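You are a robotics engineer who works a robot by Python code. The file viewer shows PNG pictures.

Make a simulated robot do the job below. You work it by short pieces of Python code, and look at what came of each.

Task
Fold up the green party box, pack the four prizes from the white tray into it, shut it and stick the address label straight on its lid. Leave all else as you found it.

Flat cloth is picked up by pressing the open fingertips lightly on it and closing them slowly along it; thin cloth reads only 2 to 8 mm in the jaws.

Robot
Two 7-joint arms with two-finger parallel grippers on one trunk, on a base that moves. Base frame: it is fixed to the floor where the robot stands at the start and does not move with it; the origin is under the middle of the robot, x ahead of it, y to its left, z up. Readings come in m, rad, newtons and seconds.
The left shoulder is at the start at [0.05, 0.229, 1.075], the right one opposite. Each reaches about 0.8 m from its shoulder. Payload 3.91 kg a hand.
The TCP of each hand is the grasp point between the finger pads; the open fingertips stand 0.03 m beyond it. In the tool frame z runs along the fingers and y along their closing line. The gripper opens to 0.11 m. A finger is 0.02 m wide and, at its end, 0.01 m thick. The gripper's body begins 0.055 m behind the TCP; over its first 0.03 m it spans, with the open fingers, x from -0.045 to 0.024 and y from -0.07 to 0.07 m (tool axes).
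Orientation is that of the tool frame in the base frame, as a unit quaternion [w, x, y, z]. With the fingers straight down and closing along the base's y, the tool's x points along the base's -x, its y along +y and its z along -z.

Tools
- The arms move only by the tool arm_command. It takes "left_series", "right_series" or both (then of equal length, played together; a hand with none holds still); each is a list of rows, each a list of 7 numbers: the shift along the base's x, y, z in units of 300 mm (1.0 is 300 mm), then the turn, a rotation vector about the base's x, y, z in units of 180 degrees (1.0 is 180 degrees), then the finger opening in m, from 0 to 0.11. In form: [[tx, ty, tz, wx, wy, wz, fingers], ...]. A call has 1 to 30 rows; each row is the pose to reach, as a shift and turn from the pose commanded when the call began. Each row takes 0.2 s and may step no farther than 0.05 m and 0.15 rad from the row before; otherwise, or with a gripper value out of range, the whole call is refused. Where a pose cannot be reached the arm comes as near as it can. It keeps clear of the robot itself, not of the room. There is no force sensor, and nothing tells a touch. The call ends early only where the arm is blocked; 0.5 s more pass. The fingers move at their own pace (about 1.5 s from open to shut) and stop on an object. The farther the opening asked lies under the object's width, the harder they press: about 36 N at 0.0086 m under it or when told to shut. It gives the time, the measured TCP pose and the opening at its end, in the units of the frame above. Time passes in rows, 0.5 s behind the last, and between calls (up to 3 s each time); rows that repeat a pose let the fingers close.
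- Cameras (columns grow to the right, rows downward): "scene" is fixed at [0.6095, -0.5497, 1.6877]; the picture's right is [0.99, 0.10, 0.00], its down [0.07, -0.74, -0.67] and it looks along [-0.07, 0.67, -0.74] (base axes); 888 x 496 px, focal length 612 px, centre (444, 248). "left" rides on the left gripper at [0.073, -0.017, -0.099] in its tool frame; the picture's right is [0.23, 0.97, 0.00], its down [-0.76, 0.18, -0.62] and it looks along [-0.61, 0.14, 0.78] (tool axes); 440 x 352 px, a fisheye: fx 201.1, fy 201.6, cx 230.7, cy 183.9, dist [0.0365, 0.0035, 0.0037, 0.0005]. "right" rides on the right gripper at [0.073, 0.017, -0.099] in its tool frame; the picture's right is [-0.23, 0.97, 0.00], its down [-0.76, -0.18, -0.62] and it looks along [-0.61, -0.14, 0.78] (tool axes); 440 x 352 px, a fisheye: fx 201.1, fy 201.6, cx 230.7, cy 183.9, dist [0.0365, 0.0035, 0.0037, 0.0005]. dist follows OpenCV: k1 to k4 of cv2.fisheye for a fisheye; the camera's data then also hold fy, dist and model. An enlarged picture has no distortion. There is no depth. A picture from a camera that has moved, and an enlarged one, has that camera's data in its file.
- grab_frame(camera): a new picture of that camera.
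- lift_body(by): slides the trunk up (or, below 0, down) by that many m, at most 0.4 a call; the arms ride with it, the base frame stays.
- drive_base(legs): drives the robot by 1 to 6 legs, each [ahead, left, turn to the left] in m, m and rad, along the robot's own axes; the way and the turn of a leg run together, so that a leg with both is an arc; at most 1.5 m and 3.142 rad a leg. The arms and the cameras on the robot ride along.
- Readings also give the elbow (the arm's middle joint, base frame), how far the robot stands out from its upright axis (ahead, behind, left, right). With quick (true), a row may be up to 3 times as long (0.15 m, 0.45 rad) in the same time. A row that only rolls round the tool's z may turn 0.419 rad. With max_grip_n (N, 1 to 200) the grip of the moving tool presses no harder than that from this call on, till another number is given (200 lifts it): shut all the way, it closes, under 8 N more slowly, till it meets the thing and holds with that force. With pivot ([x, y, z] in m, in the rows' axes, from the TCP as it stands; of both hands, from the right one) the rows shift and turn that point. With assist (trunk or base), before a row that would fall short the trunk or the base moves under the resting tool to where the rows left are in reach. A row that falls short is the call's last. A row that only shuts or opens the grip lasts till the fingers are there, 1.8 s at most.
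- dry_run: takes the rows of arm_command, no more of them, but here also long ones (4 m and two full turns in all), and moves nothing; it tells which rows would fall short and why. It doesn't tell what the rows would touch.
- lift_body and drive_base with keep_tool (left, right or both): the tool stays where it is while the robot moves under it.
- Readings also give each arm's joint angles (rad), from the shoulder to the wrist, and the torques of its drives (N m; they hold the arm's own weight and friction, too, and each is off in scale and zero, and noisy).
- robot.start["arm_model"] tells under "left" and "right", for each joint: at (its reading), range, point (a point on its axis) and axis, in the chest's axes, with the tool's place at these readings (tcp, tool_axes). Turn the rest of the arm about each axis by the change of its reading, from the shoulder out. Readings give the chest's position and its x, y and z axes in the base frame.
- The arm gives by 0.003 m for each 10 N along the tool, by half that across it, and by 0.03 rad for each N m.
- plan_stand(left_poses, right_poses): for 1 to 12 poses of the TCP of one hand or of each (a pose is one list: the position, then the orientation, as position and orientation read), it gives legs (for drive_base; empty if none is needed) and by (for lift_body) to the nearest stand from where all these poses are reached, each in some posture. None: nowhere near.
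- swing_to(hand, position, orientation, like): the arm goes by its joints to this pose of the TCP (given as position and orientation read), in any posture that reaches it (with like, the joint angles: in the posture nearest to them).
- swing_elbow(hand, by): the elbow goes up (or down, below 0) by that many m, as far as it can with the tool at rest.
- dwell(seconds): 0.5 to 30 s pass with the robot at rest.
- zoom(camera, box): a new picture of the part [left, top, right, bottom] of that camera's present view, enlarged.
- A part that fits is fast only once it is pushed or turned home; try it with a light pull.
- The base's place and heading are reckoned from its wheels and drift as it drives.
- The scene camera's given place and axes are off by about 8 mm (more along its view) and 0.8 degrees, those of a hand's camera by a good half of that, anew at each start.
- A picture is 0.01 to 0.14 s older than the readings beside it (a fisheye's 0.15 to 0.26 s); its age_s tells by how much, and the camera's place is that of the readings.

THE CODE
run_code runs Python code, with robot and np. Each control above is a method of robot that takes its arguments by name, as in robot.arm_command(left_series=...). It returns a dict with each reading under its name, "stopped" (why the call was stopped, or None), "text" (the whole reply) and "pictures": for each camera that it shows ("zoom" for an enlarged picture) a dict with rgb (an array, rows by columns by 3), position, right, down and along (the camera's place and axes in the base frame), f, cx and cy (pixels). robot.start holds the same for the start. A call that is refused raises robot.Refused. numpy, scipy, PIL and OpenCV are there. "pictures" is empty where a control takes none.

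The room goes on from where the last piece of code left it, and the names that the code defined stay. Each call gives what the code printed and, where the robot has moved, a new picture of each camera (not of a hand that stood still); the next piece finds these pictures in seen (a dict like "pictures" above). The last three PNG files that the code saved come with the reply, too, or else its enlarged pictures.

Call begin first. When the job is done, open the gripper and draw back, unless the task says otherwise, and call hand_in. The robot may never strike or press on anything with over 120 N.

Request:
begin()

```text
The code runs in /workdir/runs/start0.
t: 0.0
left_position: [0.326, 0.3918, 0.9987]
left_orientation: [-0.001, 0.0, 1.0, 0.0]
left_grip_width: 0.1101
left_joint angles: [0.833, 1.447, -0.377, 2.093, 1.737, -2.011, 0.632]
left_joint torques: [6.37, 6.82, 4.27, -0.46, 0.13, -0.07, -0.07]
left_elbow: [0.0953, 0.5341, 1.0585]
right_position: [0.3068, -0.294, 1.0544]
right_orientation: [0.0, 0.001, 1.0, 0.0]
right_grip_width: 0.1098
right_joint angles: [-0.108, 2.068, 0.538, 2.196, -0.937, 1.581, -2.349]
right_joint torques: [6.41, 6.23, 4.15, -3.79, 0.0, -0.04, 0.04]
right_elbow: [0.0838, -0.4986, 1.2286]
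trunk travel left (down, up): [-0.295, 0.208]
robot x, y, heading: [0.001, -0.0025, 0.001]
stands out: [0.374, 0.295, 0.601, 0.57]
chest position: [0.0003, -0.0003, 1.0754]
chest axes: [[1.0, 0.0, 0.0], [0.0, 1.0, 0.0], [0.0, 0.0, 1.0]]
at 0 s; pictures: scene, right, left
```

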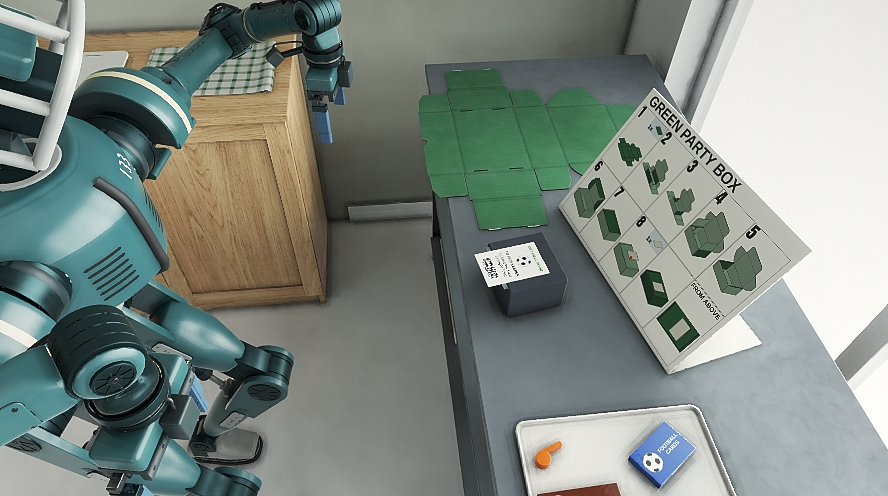

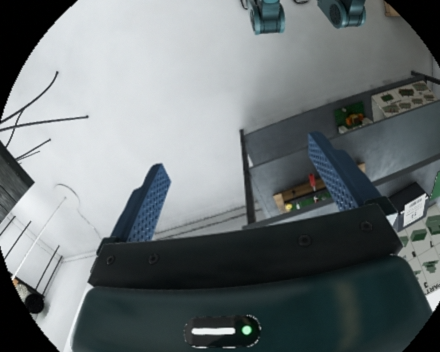

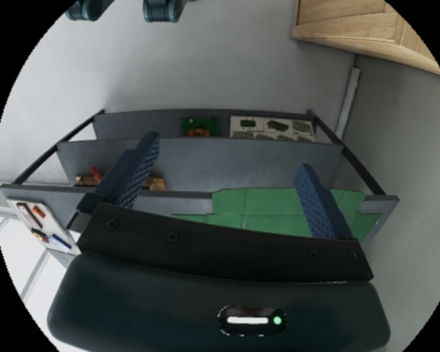

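```python
print(robot.start.keys())
print(robot.start["arm_model"])
from PIL import Image
def save(p,name,scale=1):
    im=Image.fromarray(p['rgb'].astype(np.uint8))
    if scale!=1: im=im.resize((int(im.width*scale),int(im.height*scale)),Image.LANCZOS)
    im.save(name)
r=robot.zoom(camera='scene',box=[550,80,820,380]); z1=r['pictures']['zoom']; print(z1['rgb'].shape, r['text']); save(z1,'a.png')
r=robot.zoom(camera='scene',box=[405,50,665,240]); z2=r['pictures']['zoom']; save(z2,'b.png')
r=robot.zoom(camera='scene',box=[460,220,600,330]); z3=r['pictures']['zoom']; save(z3,'c.png')
```

```text
dict_keys(['stopped', 'text', 't', 'left_position', 'left_orientation', 'left_grip_width', 'left_joint angles', 'left_joint torques', 'left_elbow', 'right_position', 'right_orientation', 'right_grip_width', 'right_joint angles', 'right_joint torques', 'right_elbow', 'trunk travel left (down, up)', 'robot x, y, heading', 'stands out', 'chest position', 'chest axes', 'pictures', 'arm_model'])
{'left': {'at': [0.83322, 1.44705, -0.37647, 2.09317, 1.73608, -2.0101, 0.63146], 'range': [[-1.15192, 2.96706], [-0.40143, 2.56563], [-2.56563, 2.56563], [0.03491, 2.51327], [-2.86234, 2.86234], [-2.00713, 2.00713], [-3.00197, 3.00197]], 'point': [[0.05, 0.1646, 0.0], [0.05, 0.229, 0.0], [0.0585, 0.3213, -0.0077], [0.0962, 0.5357, -0.0169], [0.1768, 0.5012, 0.0269], [0.3259, 0.3922, 0.1137], [0.3259, 0.3922, 0.0587]], 'axis': [[0.0, -1.0, 0.0], [0.6725, 0.0, 0.7401], [-0.0913, -0.9924, 0.083], [0.4358, -0.1147, -0.8927], [-0.7305, 0.5344, -0.4253], [-0.5903, -0.8072, -0.0002], [-0.0001, -0.0002, 1.0]], 'slides': [False, False, False, False, False, False, False], 'tcp': [0.3259, 0.3922, -0.0763], 'tool_axes': [[-1.0, 0.0, -0.0001], [0.0, 1.0, 0.0002], [0.0001, 0.0002, -1.0]]}, 'right': {'at':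 [-0.10769, 2.06804, 0.53739, 2.19475, -0.93724, 1.58144, -2.34834], 'range': [[-1.15192, 2.96706], [-0.40143, 2.56563], [-2.56563, 2.56563], [0.03491, 2.51327], [-2.86234, 2.86234], [-2.00713, 2.00713], [-3.00197, 3.00197]], 'point': [[0.05, -0.1646, 0.0], [0.05, -0.229, 0.0], [0.0548, -0.3107, 0.0441], [0.0839, -0.4966, 0.1541], [0.1627, -0.4397, 0.167], [0.306, -0.2945, 0.1693], [0.3061, -0.2945, 0.1143]], 'axis': [[0.0, -1.0, 0.0], [-0.9942, 0.0, 0.1074], [0.0512, -0.8789, 0.4742], [-0.4279, 0.4097, 0.8057], [0.7024, 0.7117, 0.0111], [-0.7117, 0.7024, -0.0003], [0.0006, 0.0001, -1.0]], 'slides': [False, False, False, False, False, False, False], 'tcp': [0.3061, -0.2945, -0.0207], 'tool_axes': [[-1.0, 0.0012, -0.0006], [0.0012, 1.0, 0.0001], [0.0006, 0.0001, -1.0]]}}
(496, 888, 3) 1.65 times; it has an f, cx and cy of its own
at 0 s; pictures: a.png, b.png, c.png
```

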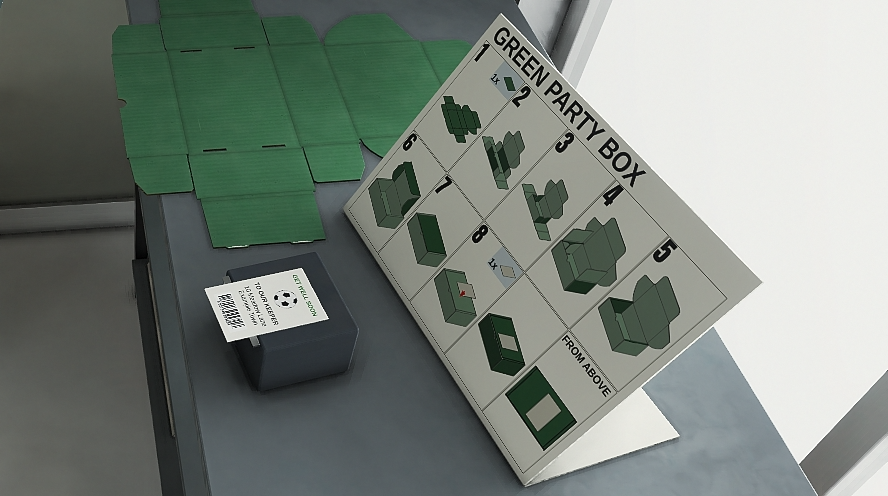

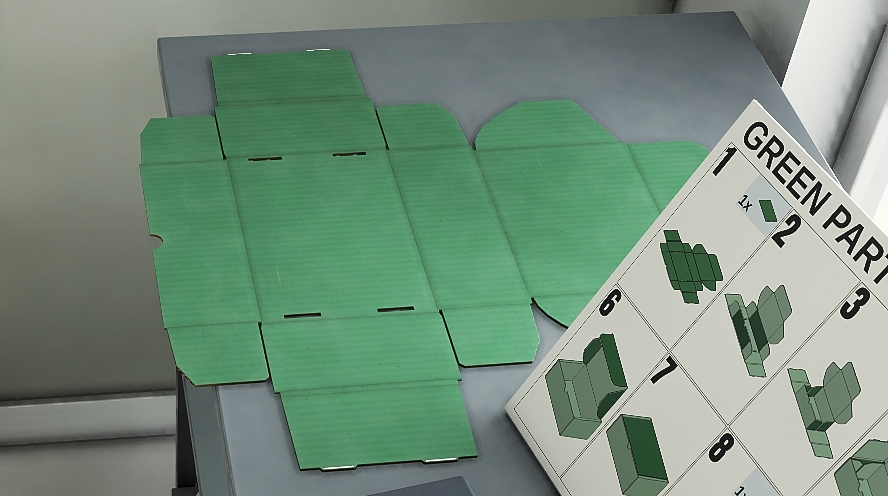

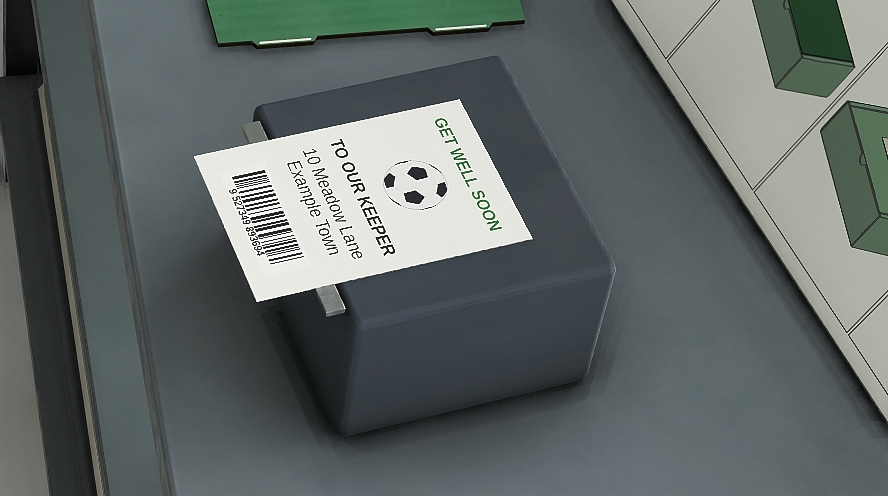

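```python
import cv2
def zoom(cam,box,name=None):
    r=robot.zoom(camera=cam,box=box); z=r['pictures']['zoom']
    if name: save(z,name)
    return z
# rectified instruction
def tozoom(z,base,uv):
    d=(uv[0]-base['cx'])/base['f']*np.array(base['right'])+(uv[1]-base['cy'])/base['f']*np.array(base['down'])+np.array(base['along'])
    return np.array([z['cx']+z['f']*d@np.array(z['right'])/(d@np.array(z['along'])),z['cy']+z['f']*d@np.array(z['down'])/(d@np.array(z['along']))])
S=robot.start['pictures']['scene']
print({k:v for k,v in S.items() if k!='rgb'})
print({k:v for k,v in z1.items() if k!='rgb'})
src=np.float32([[654,88],[811,251],[669,374],[559,208]])
W,H=1800,1300
dst=np.float32([[0,0],[W,0],[W,H],[0,H]])
Hm=cv2.getPerspectiveTransform(dst,src)
uu,vv=np.meshgrid(np.arange(W),np.arange(H))
P=np.stack([uu,vv,np.ones_like(uu)],-1)@Hm.T; P=P[...,:2]/P[...,2:]
out=np.zeros((H,W,3),np.uint8)
for x0 in [555,685]:
  for y0 in [85,155,225,295]:
    z=zoom('scene',[x0,y0,x0+148,y0+83])
    d=(P[...,0:1]-S['cx'])/S['f']*np.array(S['right'])+(P[...,1:2]-S['cy'])/S['f']*np.array(S['down'])+np.array(S['along'])
    al=d@np.array(z['along']); mx=(z['cx']+z['f']*(d@np.array(z['right']))/al).astype(np.float32); my=(z['cy']+z['f']*(d@np.array(z['down']))/al).astype(np.float32)
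    w=cv2.remap(z['rgb'].astype(np.uint8),mx,my,cv2.INTER_CUBIC)
    m=(mx>2)&(mx<885)&(my>2)&(my<493)
    out[m]=w[m]
Image.fromarray(out).save('a.png')
zoom('scene',[500,380,760,496],'b.png')
```

```text
{'position': array([ 0.6095, -0.5497,  1.6877]), 'right': array([0.9949, 0.101 , 0.    ]), 'down': array([ 0.0747, -0.7361, -0.6727]), 'along': array([-0.0679,  0.6693, -0.7399]), 'f': 611.6, 'cx': 444.0, 'cy': 248.0, 'age_s': 0.067}
{'position': array([ 0.6095, -0.5497,  1.6877]), 'right': array([0.9949, 0.101 , 0.    ]), 'down': array([ 0.0747, -0.7361, -0.6727]), 'along': array([-0.0679,  0.6693, -0.7399]), 'f': 1011.2, 'cx': 153.9, 'cy': 277.8, 'age_s': 0.067}
at 0 s; pictures: a.png, b.png
```

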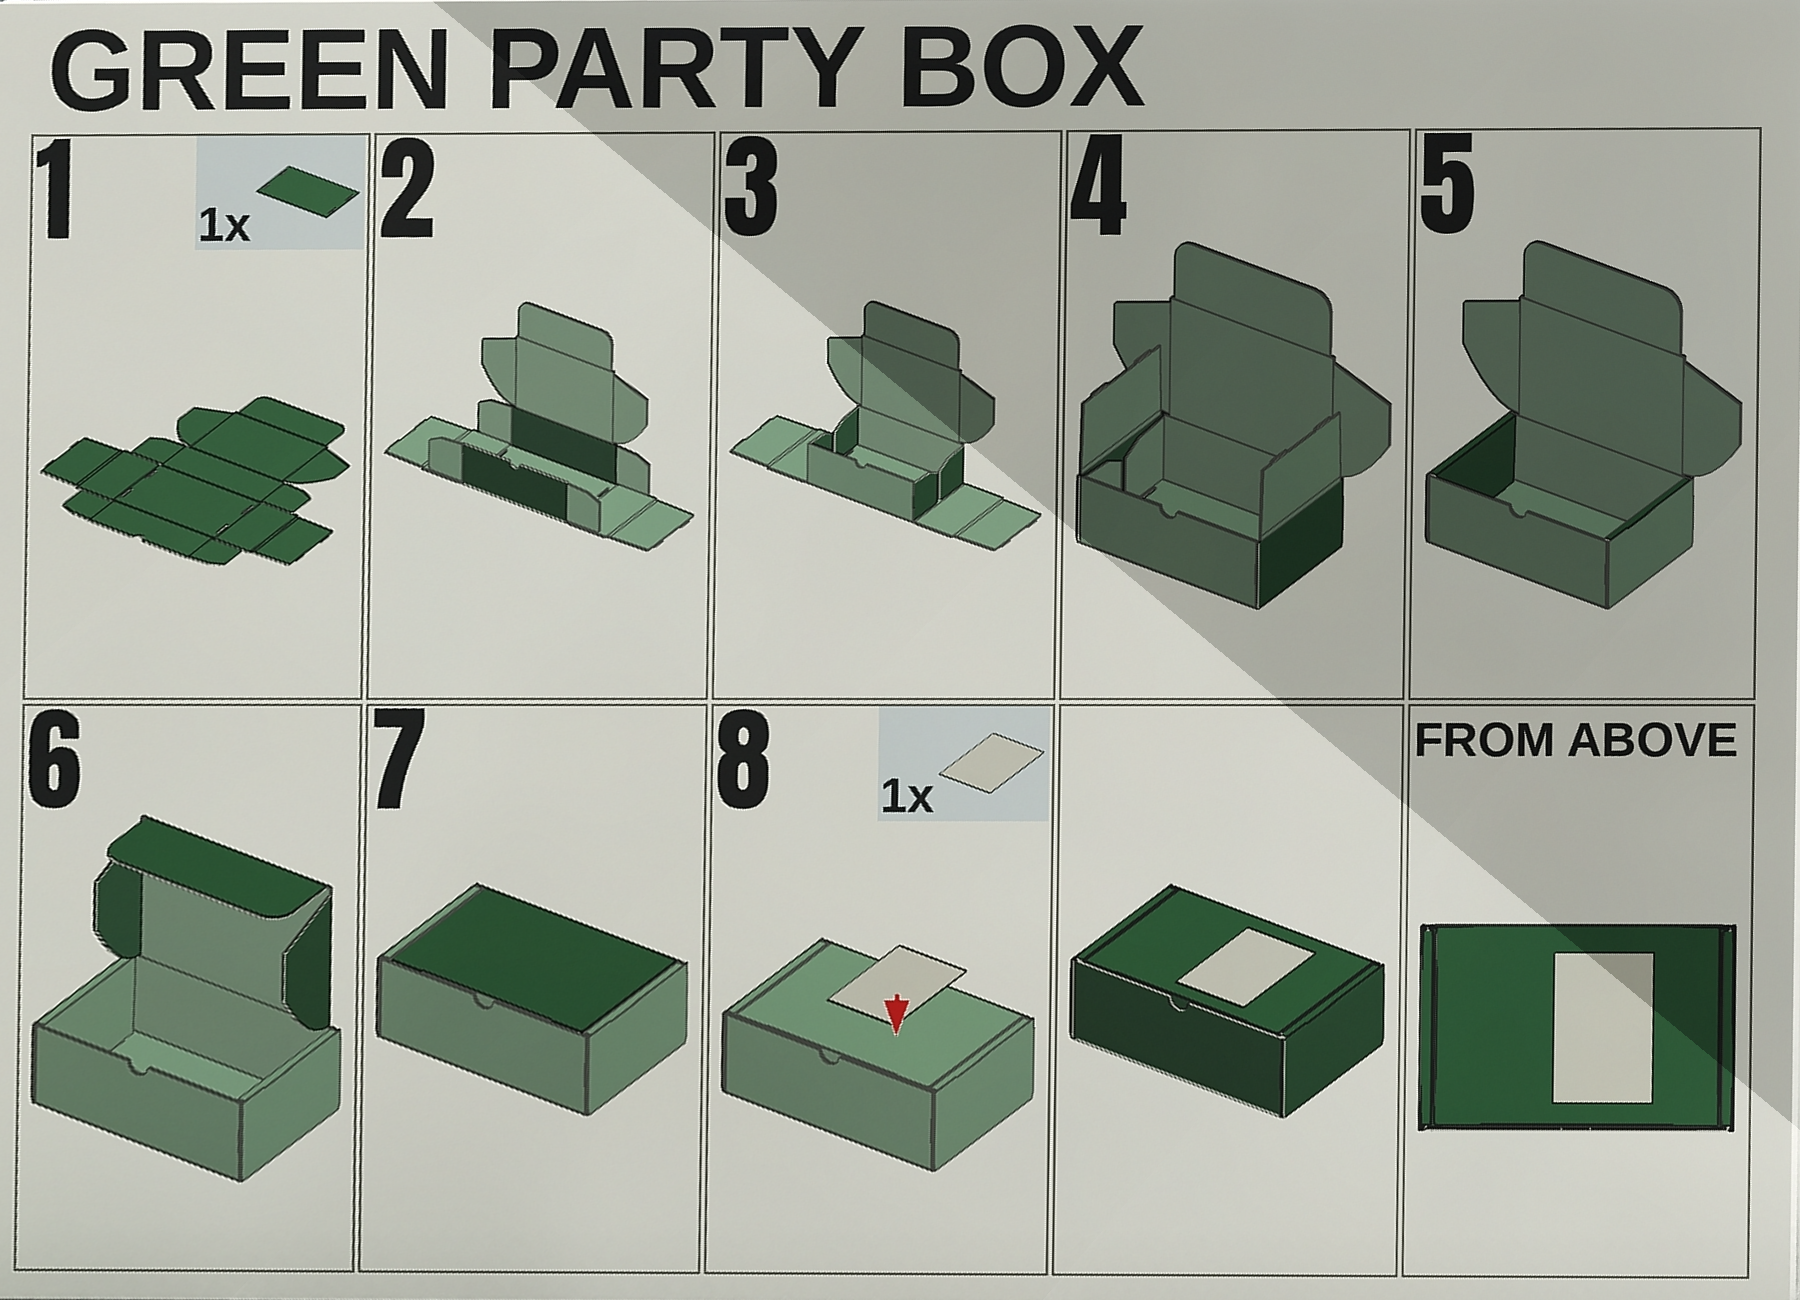

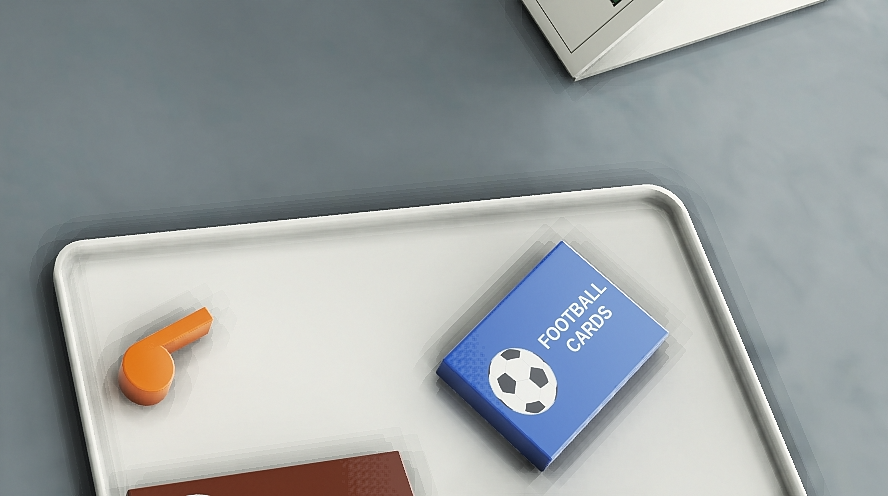

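```python
from scipy.spatial.transform import Rotation as Rot, Slerp
def ray(p,uv):
    if p.get('dist') is not None and 'fy' in p:
        K=np.array([[p['f'],0,p['cx']],[0,p['fy'],p['cy']],[0,0,1.]])
        x=(uv[0]-p['cx'])/p['f']; y=(uv[1]-p['cy'])/p['fy']
        td=np.hypot(x,y); th=td; k=p['dist']
        for i in range(20):
            f=th*(1+k[0]*th**2+k[1]*th**4+k[2]*th**6+k[3]*th**8)-td
            df=1+3*k[0]*th**2+5*k[1]*th**4+7*k[2]*th**6+9*k[3]*th**8
            th-=f/df
        s=np.sin(th)/max(td,1e-9); c=np.array([x*s,y*s,np.cos(th)])
    else:
        c=np.array([(uv[0]-p['cx'])/p['f'],(uv[1]-p['cy'])/p['f'],1])
    d=c[0]*np.array(p['right'])+c[1]*np.array(p['down'])+c[2]*np.array(p['along'])
    return np.array(p['position']),d/np.linalg.norm(d)
def proj(p,X):
    X=np.asarray(X,float)-np.array(p['position'])
    x=X@np.array(p['right']);y=X@np.array(p['down']);z=X@np.array(p['along'])
    if p.get('dist') is not None and 'fy' in p:
        r=np.hypot(x,y); th=np.arctan2(r,z); k=p['dist']
        td=th*(1+k[0]*th**2+k[1]*th**4+k[2]*th**6+k[3]*th**8)
        return np.stack([p['cx']+p['f']*td*x/np.maximum(r,1e-9),p['cy']+p['fy']*td*y/np.maximum(r,1e-9)],-1)
    return np.stack([p['cx']+p['f']*x/z,p['cy']+p['f']*y/z],-1)
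def onz(p,uv,z):
    o,d=ray(p,uv); return o+d*(z-o[2])/d[2]
def tri(*obs):
    A=np.zeros((3,3));b=np.zeros(3);R=[]
    for p,uv in obs:
        o,d=ray(p,uv); M=np.eye(3)-np.outer(d,d); A+=M;b+=M@o;R.append((o,M))
    X=np.linalg.solve(A,b); return X,[round(float(np.linalg.norm(M@(X-o))),4) for o,M in R]
np.set_printoptions(precision=4,suppress=True)
L0=robot.start['pictures']['left']
print({k:v for k,v in L0.items() if k!='rgb'})
print(tri((S,(425.5,65)),(L0,(398,196))))
save(L0,'a.png',3)
zl=zoom('left',[190,150,410,260],'b.png'); print({k:v for k,v in zl.items() if k!='rgb'}, zl['rgb'].shape)
zl2=zoom('left',[0,170,110,270],'c.png')
```

```text
{'position': array([0.2512, 0.3766, 1.0961]), 'right': array([-0.2271,  0.9738, -0.0012]), 'down': array([0.7619, 0.1783, 0.6226]), 'along': array([ 0.6066,  0.1406, -0.7825]), 'f': 201.1, 'cx': 230.7, 'cy': 183.9, 'fy': 201.6, 'dist': array([0.0365, 0.0035, 0.0037, 0.0005]), 'model': 'fisheye', 'age_s': 0.2}
(array([0.4183, 0.8468, 0.8209]), [0.0157, 0.0157])
{'position': array([0.2512, 0.3766, 1.0961]), 'right': array([-0.2271,  0.9738, -0.0012]), 'down': array([0.7619, 0.1783, 0.6226]), 'along': array([ 0.6066,  0.1406, -0.7825]), 'f': 301.8, 'cx': 64.4, 'cy': 174.0, 'age_s': 0.2} (440, 440, 3)
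at 0 s; pictures: a.png, b.png, c.png
```

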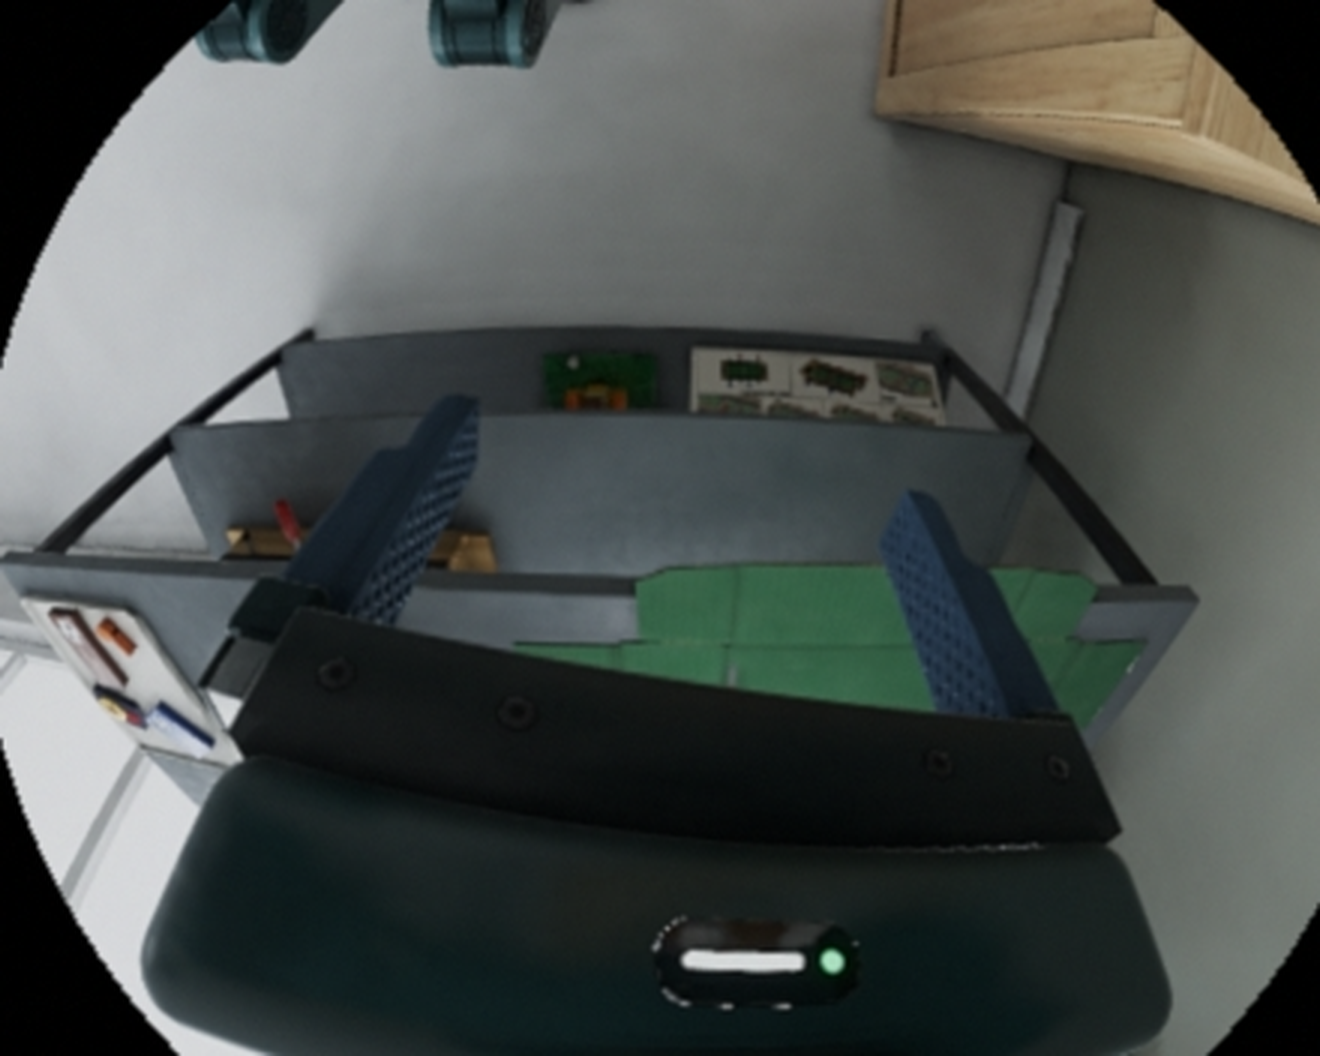

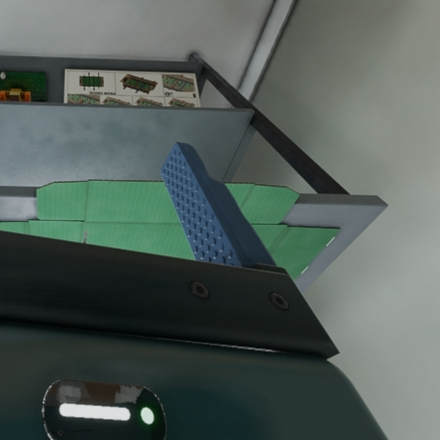

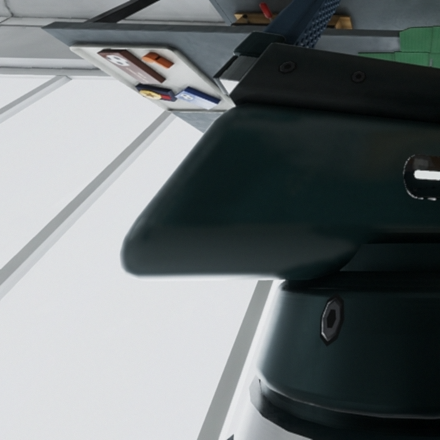

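```python
pairs=[((z2,(268,380)),(L0,(637/3,640/3))),
((z2,(166,327)),(L0,(738/3,567/3))),
((z2,(260,321)),(L0,(732/3,645/3))),
((z2,(300,469)),(L0,(515/3,644/3))),
((z2,(211,56)),(L0,(1146/3,641/3))),
((z2,(158,38)),(L0,(1198/3,598/3))),
((z2,(140,165)),(L0,(1005/3,567/3))),
]
for a,b in pairs: print(tri(a,b))
```

```text
(array([0.5638, 0.4082, 0.8023]), [0.0018, 0.0018])
(array([0.4752, 0.4563, 0.8106]), [0.0026, 0.0026])
(array([0.5512, 0.4749, 0.8057]), [0.0006, 0.0006])
(array([0.5969, 0.3191, 0.7952]), [0.0036, 0.0036])
(array([0.4739, 0.8236, 0.8258]), [0.0104, 0.0104])
(array([0.4196, 0.8425, 0.8288]), [0.0122, 0.0122])
(array([0.4273, 0.6227, 0.8381]), [0.0096, 0.0096])
at 0 s; pictures: none, as the robot has not moved
```

```python
from PIL import ImageDraw
def topdown(p,z,xr,yr,res=0.001,grid=0.05,name=None):
    # image: up=+x, left=+y
    xs=np.arange(xr[1],xr[0],-res); ys=np.arange(yr[1],yr[0],-res)
    X,Y=np.meshgrid(xs,ys,indexing='ij')
    uv=proj(p,np.stack([X,Y,np.full_like(X,z)],-1)).astype(np.float32)
    im=cv2.remap(p['rgb'].astype(np.uint8),uv[...,0],uv[...,1],cv2.INTER_CUBIC)
    I=Image.fromarray(im); D=ImageDraw.Draw(I,'RGBA')
    if grid:
        for x in np.arange(np.ceil(xr[0]/grid)*grid,xr[1],grid):
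            v=(xr[1]-x)/res; D.line([(0,v),(I.width,v)],fill=(255,255,0,60)); D.text((2,v),'%.2f'%x,fill=(255,0,0))
        for y in np.arange(np.ceil(yr[0]/grid)*grid,yr[1],grid):
            u=(yr[1]-y)/res; D.line([(u,0),(u,I.height)],fill=(255,255,0,60)); D.text((u+2,2),'%.2f'%y,fill=(255,0,0))
    if name: I.save(name)
    return I
topdown(S,0.80,(0.3,1.2),(-0.5,1.0),name='a.png')
topdown(z2,0.80,(0.4,1.05),(0.25,0.95),res=0.0005,name='b.png')
```

```text
at 0 s; pictures: a.png, b.png
```

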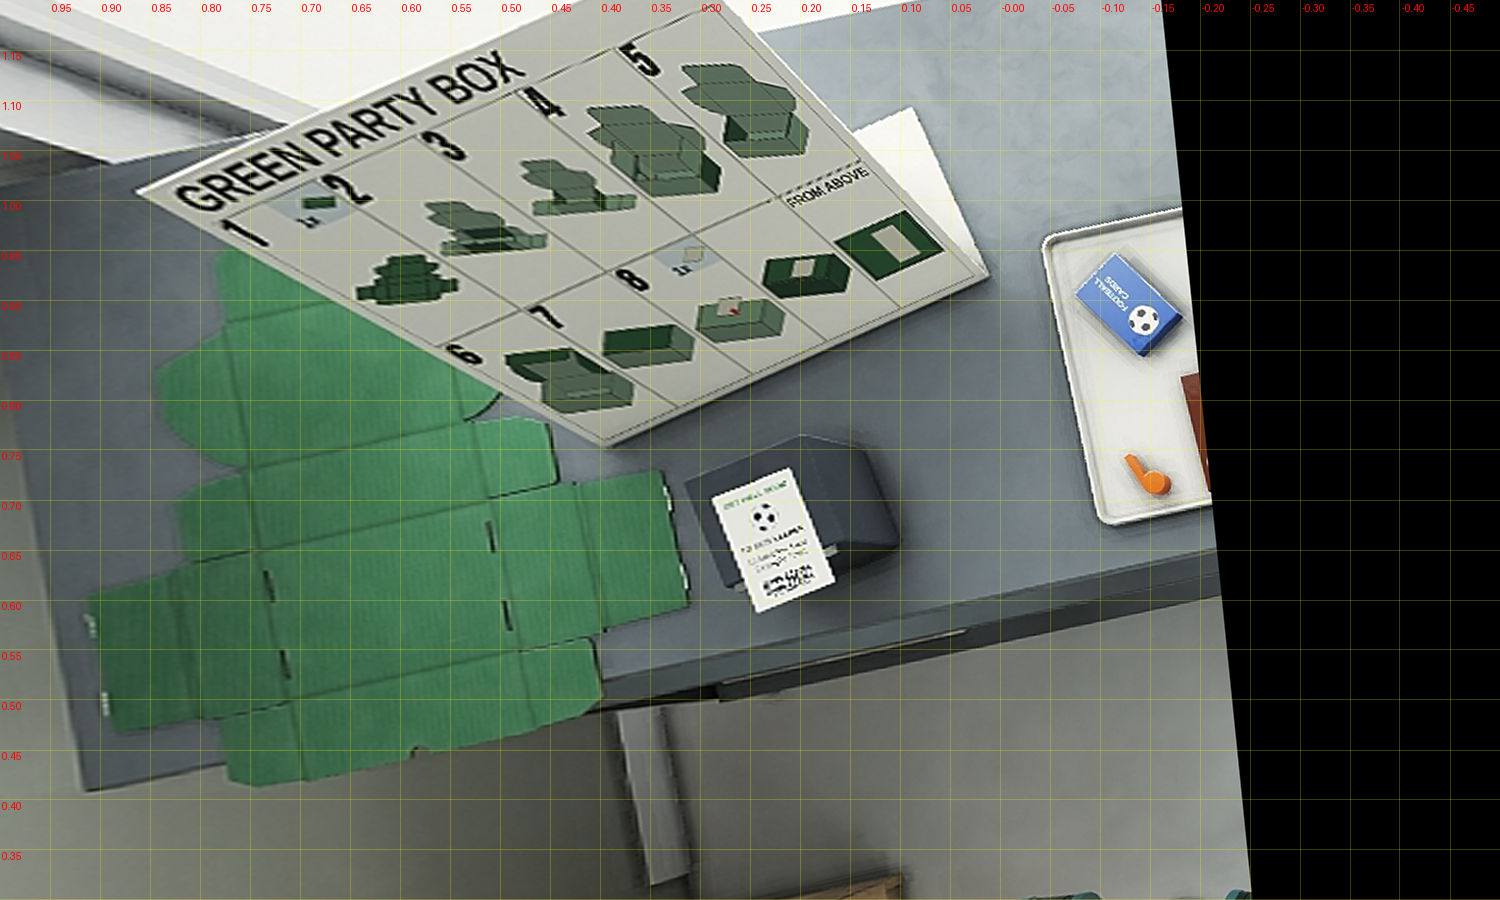

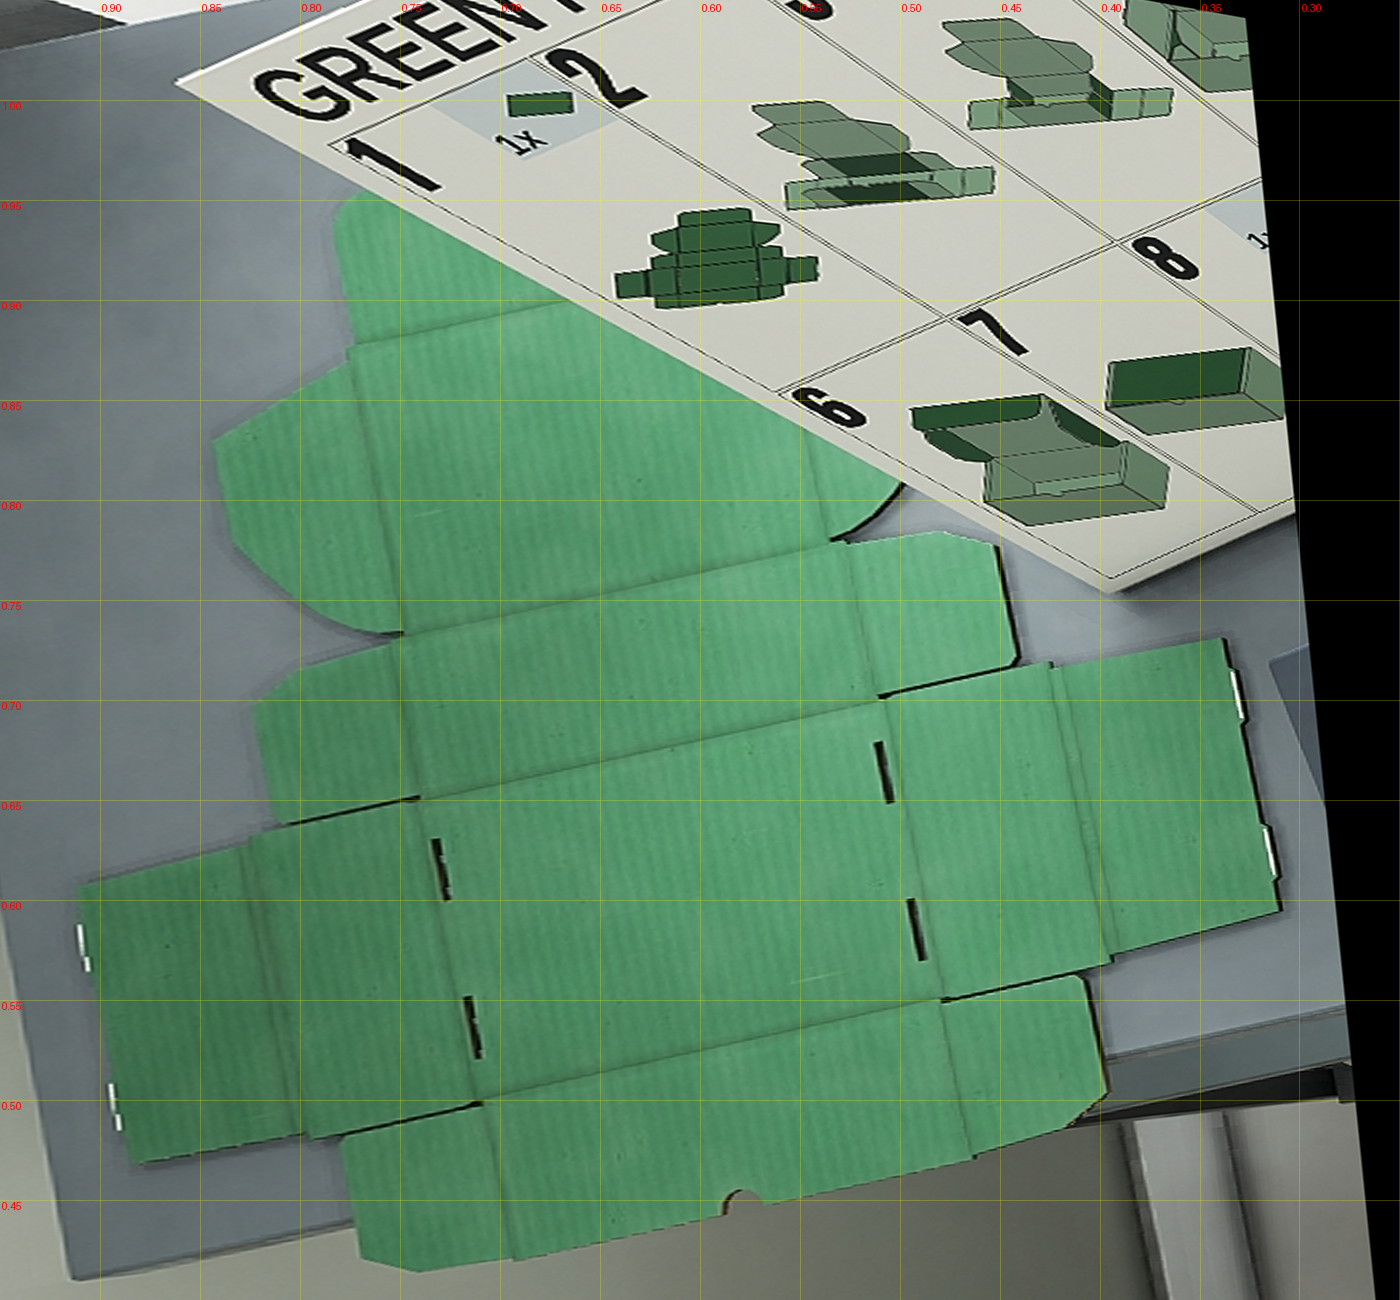

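```python
print('cab floor',onz(S,(327,303),0),onz(S,(200,310),0))
print('cab L0',onz(L0,(877/3,115/3),0),onz(L0,(893/3,0),0),onz(L0,(1070/3,160/3),0))
print('wall',onz(S,(350,222),0),onz(S,(430,218),0), onz(L0,(1065/3,205/3),0), onz(L0,(1010/3,400/3),0))
print('legs',onz(L0,(928/3,332/3),0),onz(L0,(310/3,332/3),0))
for z in (0.8,0.85,0.9,0.95): print('cab top',z,onz(S,(288,112),z),onz(S,(297,33),z),onz(S,(190,122),z))
print('table',onz(S,(425,65),.8),onz(S,(648,55),.8),onz(S,(492,495),.8),onz(S,(888,440),.8))
zoom('scene',[0,0,444,248],'a.png');zoom('scene',[0,248,444,496],'b.png');zoom('scene',[444,0,888,248],'c.png')
```

```text
cab floor [0.0792 0.6813 0.    ] [-0.3455  0.6081  0.    ]
cab L0 [0.1247 0.6631 0.    ] [-0.0761  0.6314  0.    ] [0.0554 1.0384 0.    ]
wall [0.078  1.0758 0.    ] [0.3843 1.1289 0.    ] [0.1379 1.0643 0.    ] [0.5496 1.135  0.    ]
legs [0.4714 0.8937 0.    ] [ 0.7188 -0.3233  0.    ]
cab top 0.8 [0.1008 0.6642 0.8   ] [0.0218 1.044  0.8   ] [-0.1234  0.6003  0.8   ]
cab top 0.85 [0.1295 0.5958 0.85  ] [0.0549 0.9542 0.85  ] [-0.0821  0.5355  0.85  ]
cab top 0.9 [0.1581 0.5274 0.9   ] [0.088  0.8645 0.9   ] [-0.0409  0.4708  0.9   ]
cab top 0.95 [0.1868 0.4591 0.95  ] [0.1211 0.7747 0.95  ] [0.0004 0.406  0.95  ]
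table [0.4098 0.9112 0.8   ] [1.0139 1.0239 0.8   ] [ 0.6449 -0.2163  0.8   ] [ 1.2421 -0.0723  0.8   ]
at 0 s; pictures: a.png, b.png, c.png
```

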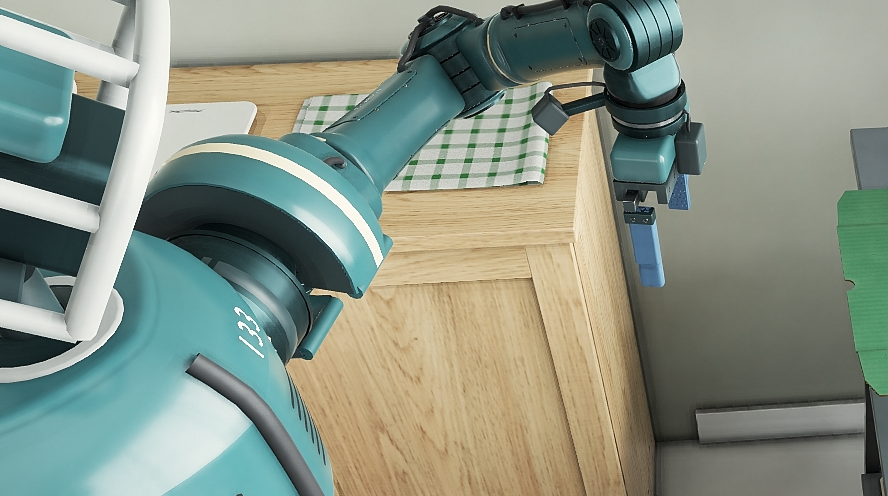

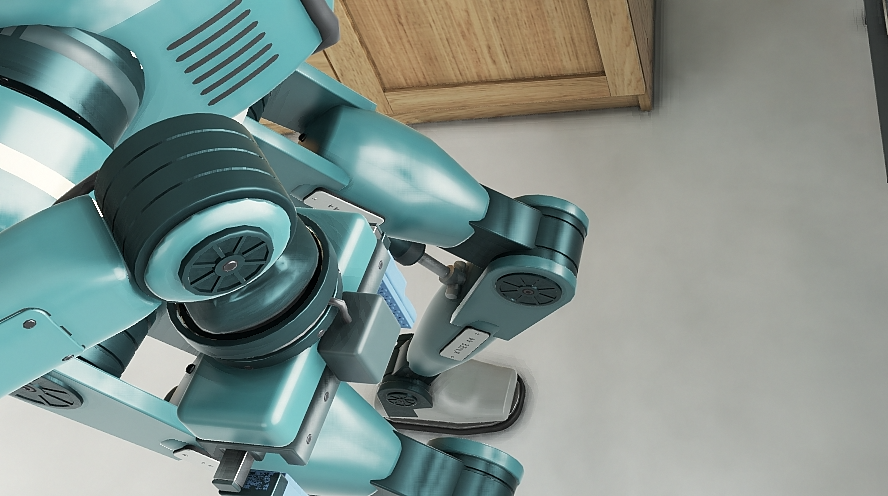

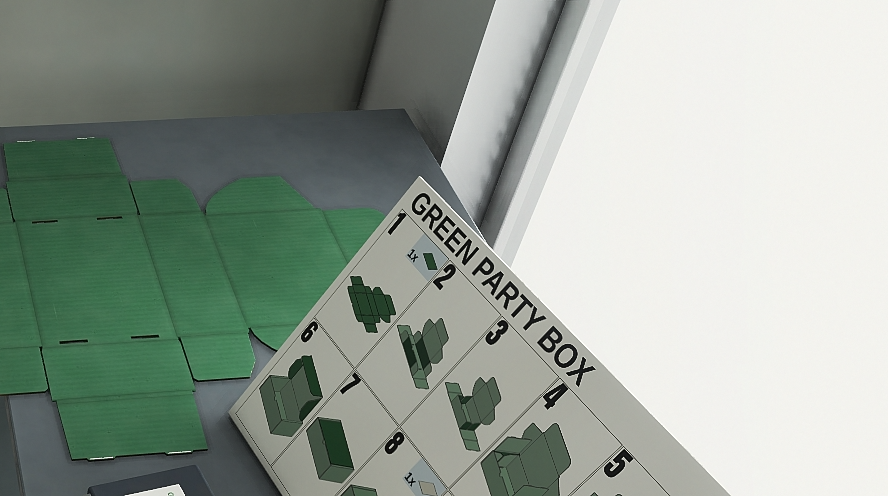

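```python
A=np.radians(11.8)
def RU(a=None):
    a=A if a is None else a
    return np.array([[np.cos(a),-np.sin(a),0],[np.sin(a),np.cos(a),0],[0,0,1]])
def toR(p): return RU().T@np.asarray(p,float)
print('toe',onz(S,(264,447),0.0),onz(S,(240,430),0.01),onz(S,(240,465),0.0),onz(S,(188,455),0))
print('knee',tri((S,(292,362)),(L0,(490/3,62/3))), tri((S,(258,480)),(L0,(245/3,58/3))))
R0=robot.start['pictures']['right']
print('knee',tri((R0,(345,24)),(L0,(490/3,62/3))), tri((R0,(268,31)),(L0,(245/3,58/3))))
for n,p in dict(cab=onz(S,(327,303),0),cabtop=onz(S,(288,112),.8),cabL=onz(L0,(877/3,115/3),0),t1=onz(S,(425,65),.8),t2=onz(S,(492,495),.8),leg=onz(L0,(928/3,332/3),0),leg2=onz(L0,(310/3,332/3),0),stand=onz(S,(559,210),.8),stand2=onz(S,(669,374),.8)).items(): print(n,toR(p))
print(robot.plan_stand(left_poses=[[0.6,0.66,0.83,0,0,1,0]],right_poses=[[0.62,0.56,0.83,0,0,1,0]]))
```

```text
toe [0.0173 0.1545 0.    ] [-0.0642  0.1937  0.01  ] [-0.0342  0.0961  0.    ] [-0.1912  0.1094  0.    ]
knee (array([0.1973, 0.1667, 0.469 ]), [0.0121, 0.0121]) (array([ 0.2002, -0.1101,  0.4735]), [0.0079, 0.0079])
knee (array([0.2047, 0.1483, 0.4004]), [0.0005, 0.0005]) (array([ 0.2066, -0.1456,  0.4236]), [0.0023, 0.0023])
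cab [0.2168 0.6507 0.    ]
cabtop [0.2345 0.6295 0.8   ]
cabL [0.2577 0.6236 0.    ]
t1 [0.5875 0.8081 0.8   ]
t2 [ 0.5871 -0.3436  0.8   ]
leg [0.6442 0.7784 0.    ]
leg2 [ 0.6375 -0.4634  0.    ]
stand [0.8176 0.2211 0.8   ]
stand2 [ 0.9089 -0.1787  0.8   ]
{'stopped': None, 'text': 'legs: [[0.225, 0.3, 0.0], [0.0, 0.0, 0.524]]\nby: 0.0', 'legs': [[0.225, 0.3, 0.0], [0.0, 0.0, 0.524]], 'by': 0.0, 'pictures': {}}
at 0 s; pictures: scene
```

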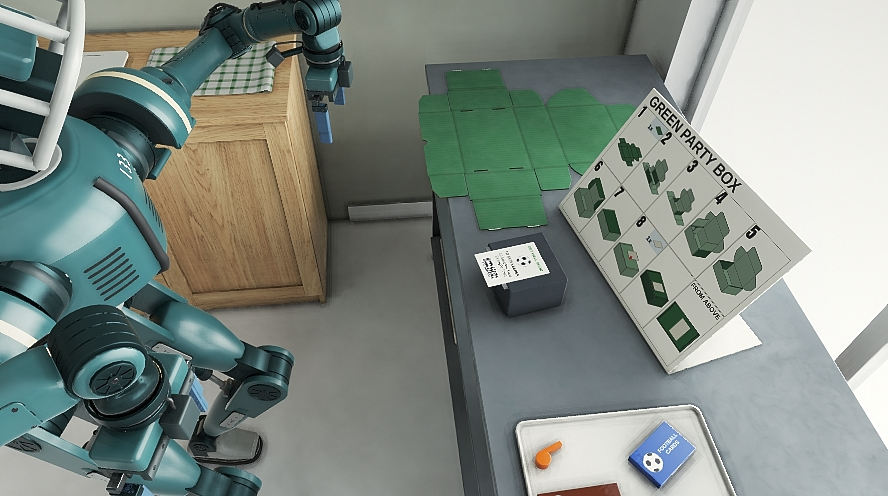

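```python
def q2R(q): return Rot.from_quat([q[1],q[2],q[3],q[0]])
def R2q(R): x=R.as_quat(); return [float(x[3]),float(x[0]),float(x[1]),float(x[2])]
st=dict(robot.start)
cmd={}; grip={'left':0.11,'right':0.11}
def upd(r):
    for k,v in r.items():
        if k not in('pictures',): st[k]=v
def meas(h): return np.array(st[h+'_position'],float), q2R(st[h+'_orientation'])
def sync(h=None):
    for k in ([h] if h else ['left','right']): cmd[k]=meas(k)
sync()
r=robot.drive_base(legs=[[0,0,float(A)],[0.24,0.27,0]]); upd(r); sync(); print(r['text'])
```

```text
t: 3.8
left_position: [0.4234, 0.7644, 0.9987]
left_orientation: [0.0, -0.098, 0.995, 0.0]
left_grip_width: 0.1101
left_joint angles: [0.833, 1.447, -0.377, 2.093, 1.737, -2.011, 0.632]
left_joint torques: [6.38, 7.33, 4.41, 0.04, 0.09, -0.04, -0.09]
left_elbow: [0.1731, 0.8627, 1.058]
right_position: [0.5367, 0.087, 1.0544]
right_orientation: [0.0, -0.097, 0.995, 0.0]
right_grip_width: 0.1098
right_joint angles: [-0.108, 2.068, 0.538, 2.194, -0.937, 1.581, -2.349]
right_joint torques: [7.0, 5.67, 4.11, -3.53, 0.01, -0.04, 0.02]
right_elbow: [0.3603, -0.1534, 1.2293]
trunk travel left (down, up): [-0.295, 0.208]
robot x, y, heading: [0.1761, 0.3142, 0.195]
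stands out: [0.373, 0.295, 0.601, 0.57]
chest position: [0.1793, 0.3164, 1.075]
chest axes: [[0.9809, 0.1943, 0.0003], [-0.1943, 0.9809, 0.0001], [-0.0002, -0.0001, 1.0]]
at 4 s; pictures: scene, right, left
```

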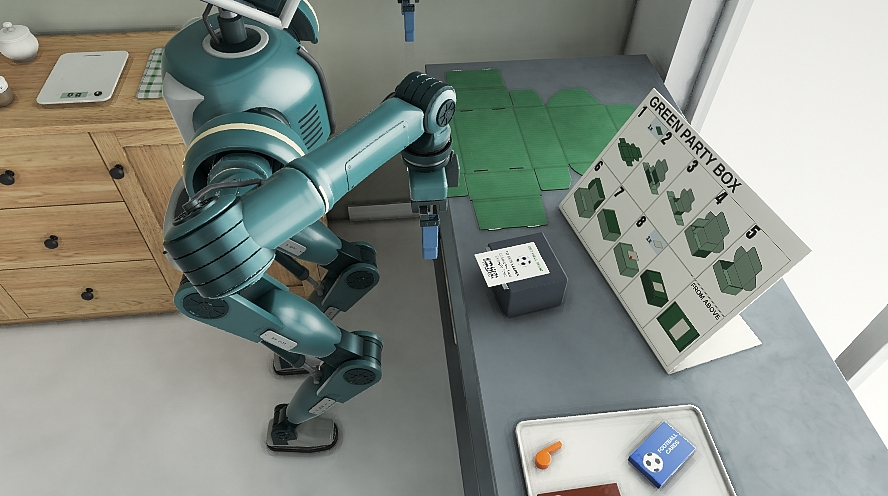

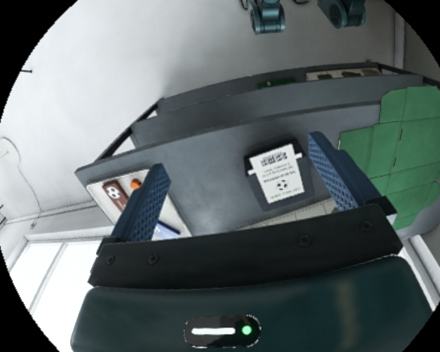

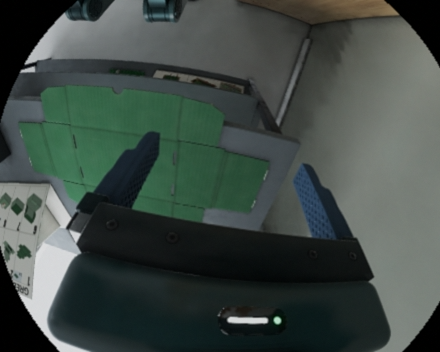

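```python
def toB(p): return RU()@np.asarray(p,float)
def unit(v): v=np.asarray(v,float); return v/np.linalg.norm(v)
def tool(z,x=None,y=None):
    z=unit(z)
    if x is not None:
        x=np.asarray(x,float); x=unit(x-z*(x@z)); y=np.cross(z,x)
    else:
        y=np.asarray(y,float); y=unit(y-z*(y@z)); x=np.cross(y,z)
    return Rot.from_matrix(np.stack([x,y,z],1))
# all poses below in the room frame (u,v,z)
def RA(): return Rot.from_matrix(RU())
def cur(h): return toR(cmd[h][0]), RA().inv()*cmd[h][1]
def mea(h): p,R=meas(h); return toR(p), RA().inv()*R
def plan(wps,step=0.03,rstep=0.12):
    # wps: dict hand-> list of (p,R,g), same length
    hs=list(wps); n=len(wps[hs[0]]); last={h:(*cur(h),grip[h]) for h in hs}; out={h:[] for h in hs}
    for i in range(n):
        tg={}
        k=1
        for h in hs:
            w=wps[h][i]; p=last[h][0] if w[0] is None else np.asarray(w[0],float); R=last[h][1] if len(w)<2 or w[1] is None else w[1]; g=last[h][2] if len(w)<3 or w[2] is None else w[2]
            tg[h]=(p,R,g)
            k=max(k,int(np.ceil(np.linalg.norm(p-last[h][0])/step-1e-6)),int(np.ceil((R*last[h][1].inv()).magnitude()/rstep-1e-6)))
        for h in hs:
            rv=(tg[h][1]*last[h][1].inv()).as_rotvec()
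            for j in range(1,k+1):
                s=j/k; out[h].append((last[h][0]+s*(tg[h][0]-last[h][0]),Rot.from_rotvec(rv*s)*last[h][1],tg[h][2]))
            last[h]=tg[h]
    return out
def rows_of(h,seq):
    p0,R0=cmd[h]; rows=[]
    for p,R,g in seq:
        rows.append([*map(float,(toB(p)-p0)/0.3),*map(float,((RA()*R)*R0.inv()).as_rotvec()/np.pi),float(np.clip(g,0,0.11))])
    return rows
def status(hs=('left','right')):
    for h in hs:
        p,R=mea(h); pc,Rc=cur(h)
        print(h,'pos',p,'err mm',np.round((p-pc)*1000,1),'rot err',np.round(np.degrees((R*Rc.inv()).as_rotvec()),1),'w',st[h+'_grip_width'],'q',np.round(st[h+'_joint angles'],2),'elb',np.round(toR(st[h+'_elbow']),2))
LAST={}
def move(left=None,right=None,step=0.03,rstep=0.12,quiet=False,chunk=24,**kw):
    wps={h:w for h,w in (('left',left),('right',right)) if w}
    seq=plan(wps,step,rstep); n=len(next(iter(seq.values())))
    for i in range(0,n,chunk):
        args={h+'_series':rows_of(h,s[i:i+chunk]) for h,s in seq.items()}
        r=robot.arm_command(**args,**kw); upd(r); LAST['r']=r
        for h,s in seq.items():
            p,R,g=s[i:i+chunk][-1]; cmd[h]=(toB(p),RA()*R); grip[h]=g
        extra=[l for l in r['text'].split('\n') if not any(l.startswith(x) for x in ('t:','left_','right_','trunk travel','robot x','stands out','chest'))]
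        if extra: print(extra)
        if r['stopped']:
            print('STOPPED',r['stopped']); status(list(wps))
            for h in wps: sync(h)
            raise RuntimeError('stopped')
    if not quiet: status(list(wps))
    return r
def dry(left=None,right=None,step=0.15,rstep=0.4):
    wps={h:w for h,w in (('left',left),('right',right)) if w}
    seq=plan(wps,step,rstep)
    r=robot.dry_run(**{h+'_series':rows_of(h,s) for h,s in seq.items()}); print(r['text']); return r
def grab(c): return robot.grab_frame(camera=c)['pictures'][c]
Sx=seen['scene']
for z in (0.36,0.40,0.44): print('knee outer',z,toR(onz(Sx,(358,376),z)),'front',toR(onz(Sx,(382,355),z)))
for z in (0.55,0.6,0.65,0.7): print('hip outer',z,toR(onz(Sx,(205,305),z)))
print('foot',toR(onz(Sx,(300,453),0)),toR(onz(Sx,(340,435),0)),toR(onz(Sx,(265,440),0)))
print('centre',toR([0.1761,0.3142,0]))
print('Rknee',tri((Sx,(382,352)),(seen['right'],(268,31))))
zoom('scene',[140,150,460,470],'a.png')
```

```text
knee outer 0.36 [0.3551 0.1359 0.36  ] front [0.4162 0.1902 0.36  ]
knee outer 0.4 [0.359  0.1119 0.4   ] front [0.4182 0.1645 0.4   ]
knee outer 0.44 [0.3629 0.0878 0.44  ] front [0.4203 0.1388 0.44  ]
hip outer 0.55 [0.0229 0.2464 0.55  ]
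hip outer 0.6 [0.0431 0.2064 0.6   ]
hip outer 0.65 [0.0634 0.1665 0.65  ]
hip outer 0.7 [0.0837 0.1265 0.7   ]
foot [0.1526 0.1188 0.    ] [0.2658 0.1616 0.    ] [0.0495 0.1689 0.    ]
centre [0.2366 0.2715 0.    ]
Rknee (array([0.4038, 0.1969, 0.4973]), [0.012, 0.012])
at 4 s; pictures: a.png
```

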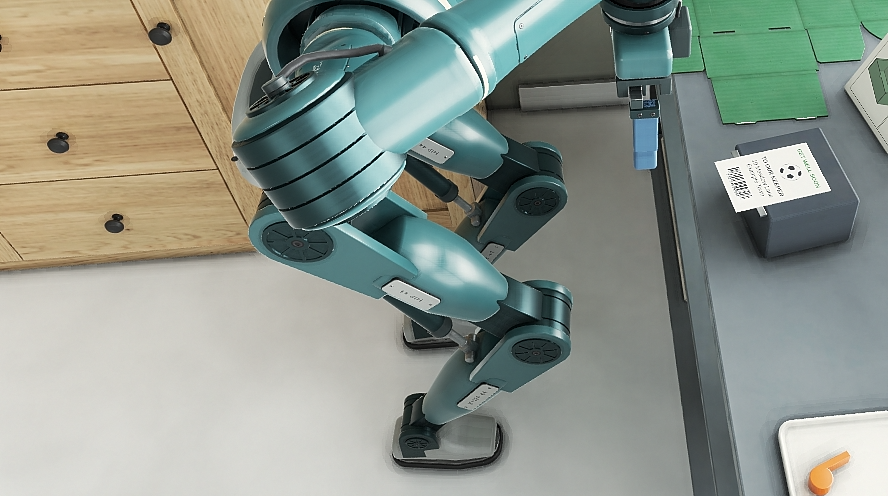

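```python
r=robot.drive_base(legs=[[0.04,0.075,0.005]]); upd(r); sync(); print(r['text'])
def DOWN(yaw=0,tilt=0):
    # fingers down, camera side toward the robot at yaw 0; tilt>0 leans the fingertips away from the camera side
    return Rot.from_euler('z',yaw,degrees=True)*Rot.from_euler('y',-tilt,degrees=True)*tool([0,0,-1],x=[-1,0,0])
move(left=[([0.66,0.52,1.0],DOWN(0))])
```

```text
t: 7.1
left_position: [0.4315, 0.7952, 0.9985]
left_orientation: [0.0, -0.098, 0.995, 0.0]
left_grip_width: 0.1101
left_joint angles: [0.833, 1.447, -0.377, 2.093, 1.737, -2.011, 0.632]
left_joint torques: [6.31, 6.8, 4.34, -0.24, 0.16, -0.06, -0.08]
left_elbow: [0.1778, 0.8913, 1.0574]
right_position: [0.5464, 0.1177, 1.0529]
right_orientation: [0.0, -0.097, 0.995, 0.0]
right_grip_width: 0.1098
right_joint angles: [-0.108, 2.068, 0.538, 2.196, -0.937, 1.581, -2.349]
right_joint torques: [6.16, 5.93, 4.18, -3.54, 0.02, -0.06, -0.03]
right_elbow: [0.3689, -0.1243, 1.2278]
trunk travel left (down, up): [-0.295, 0.208]
robot x, y, heading: [0.1901, 0.3504, 0.204]
stands out: [0.374, 0.295, 0.601, 0.57]
chest position: [0.1888, 0.3458, 1.0745]
chest axes: [[0.9807, 0.1956, 0.0], [-0.1956, 0.9807, 0.0], [0.0, 0.0, 1.0]]
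stopped in leg 1: the robot was blocked (the scanner: something stands in the base's way); the commanded pose is now the measured one
["left joints allow a turn about the tool's z of: [4.014, -1.92]"]
left pos [0.6602 0.5198 0.9983] err mm [ 0.2 -0.2 -1.7] rot err [0.  0.  0.1] w 0.1101 q [ 1.69  0.93 -1.33  1.97  1.77 -1.85  1.09] elb [0.51 0.76 1.1 ]
at 9 s; pictures: scene, right, left
```

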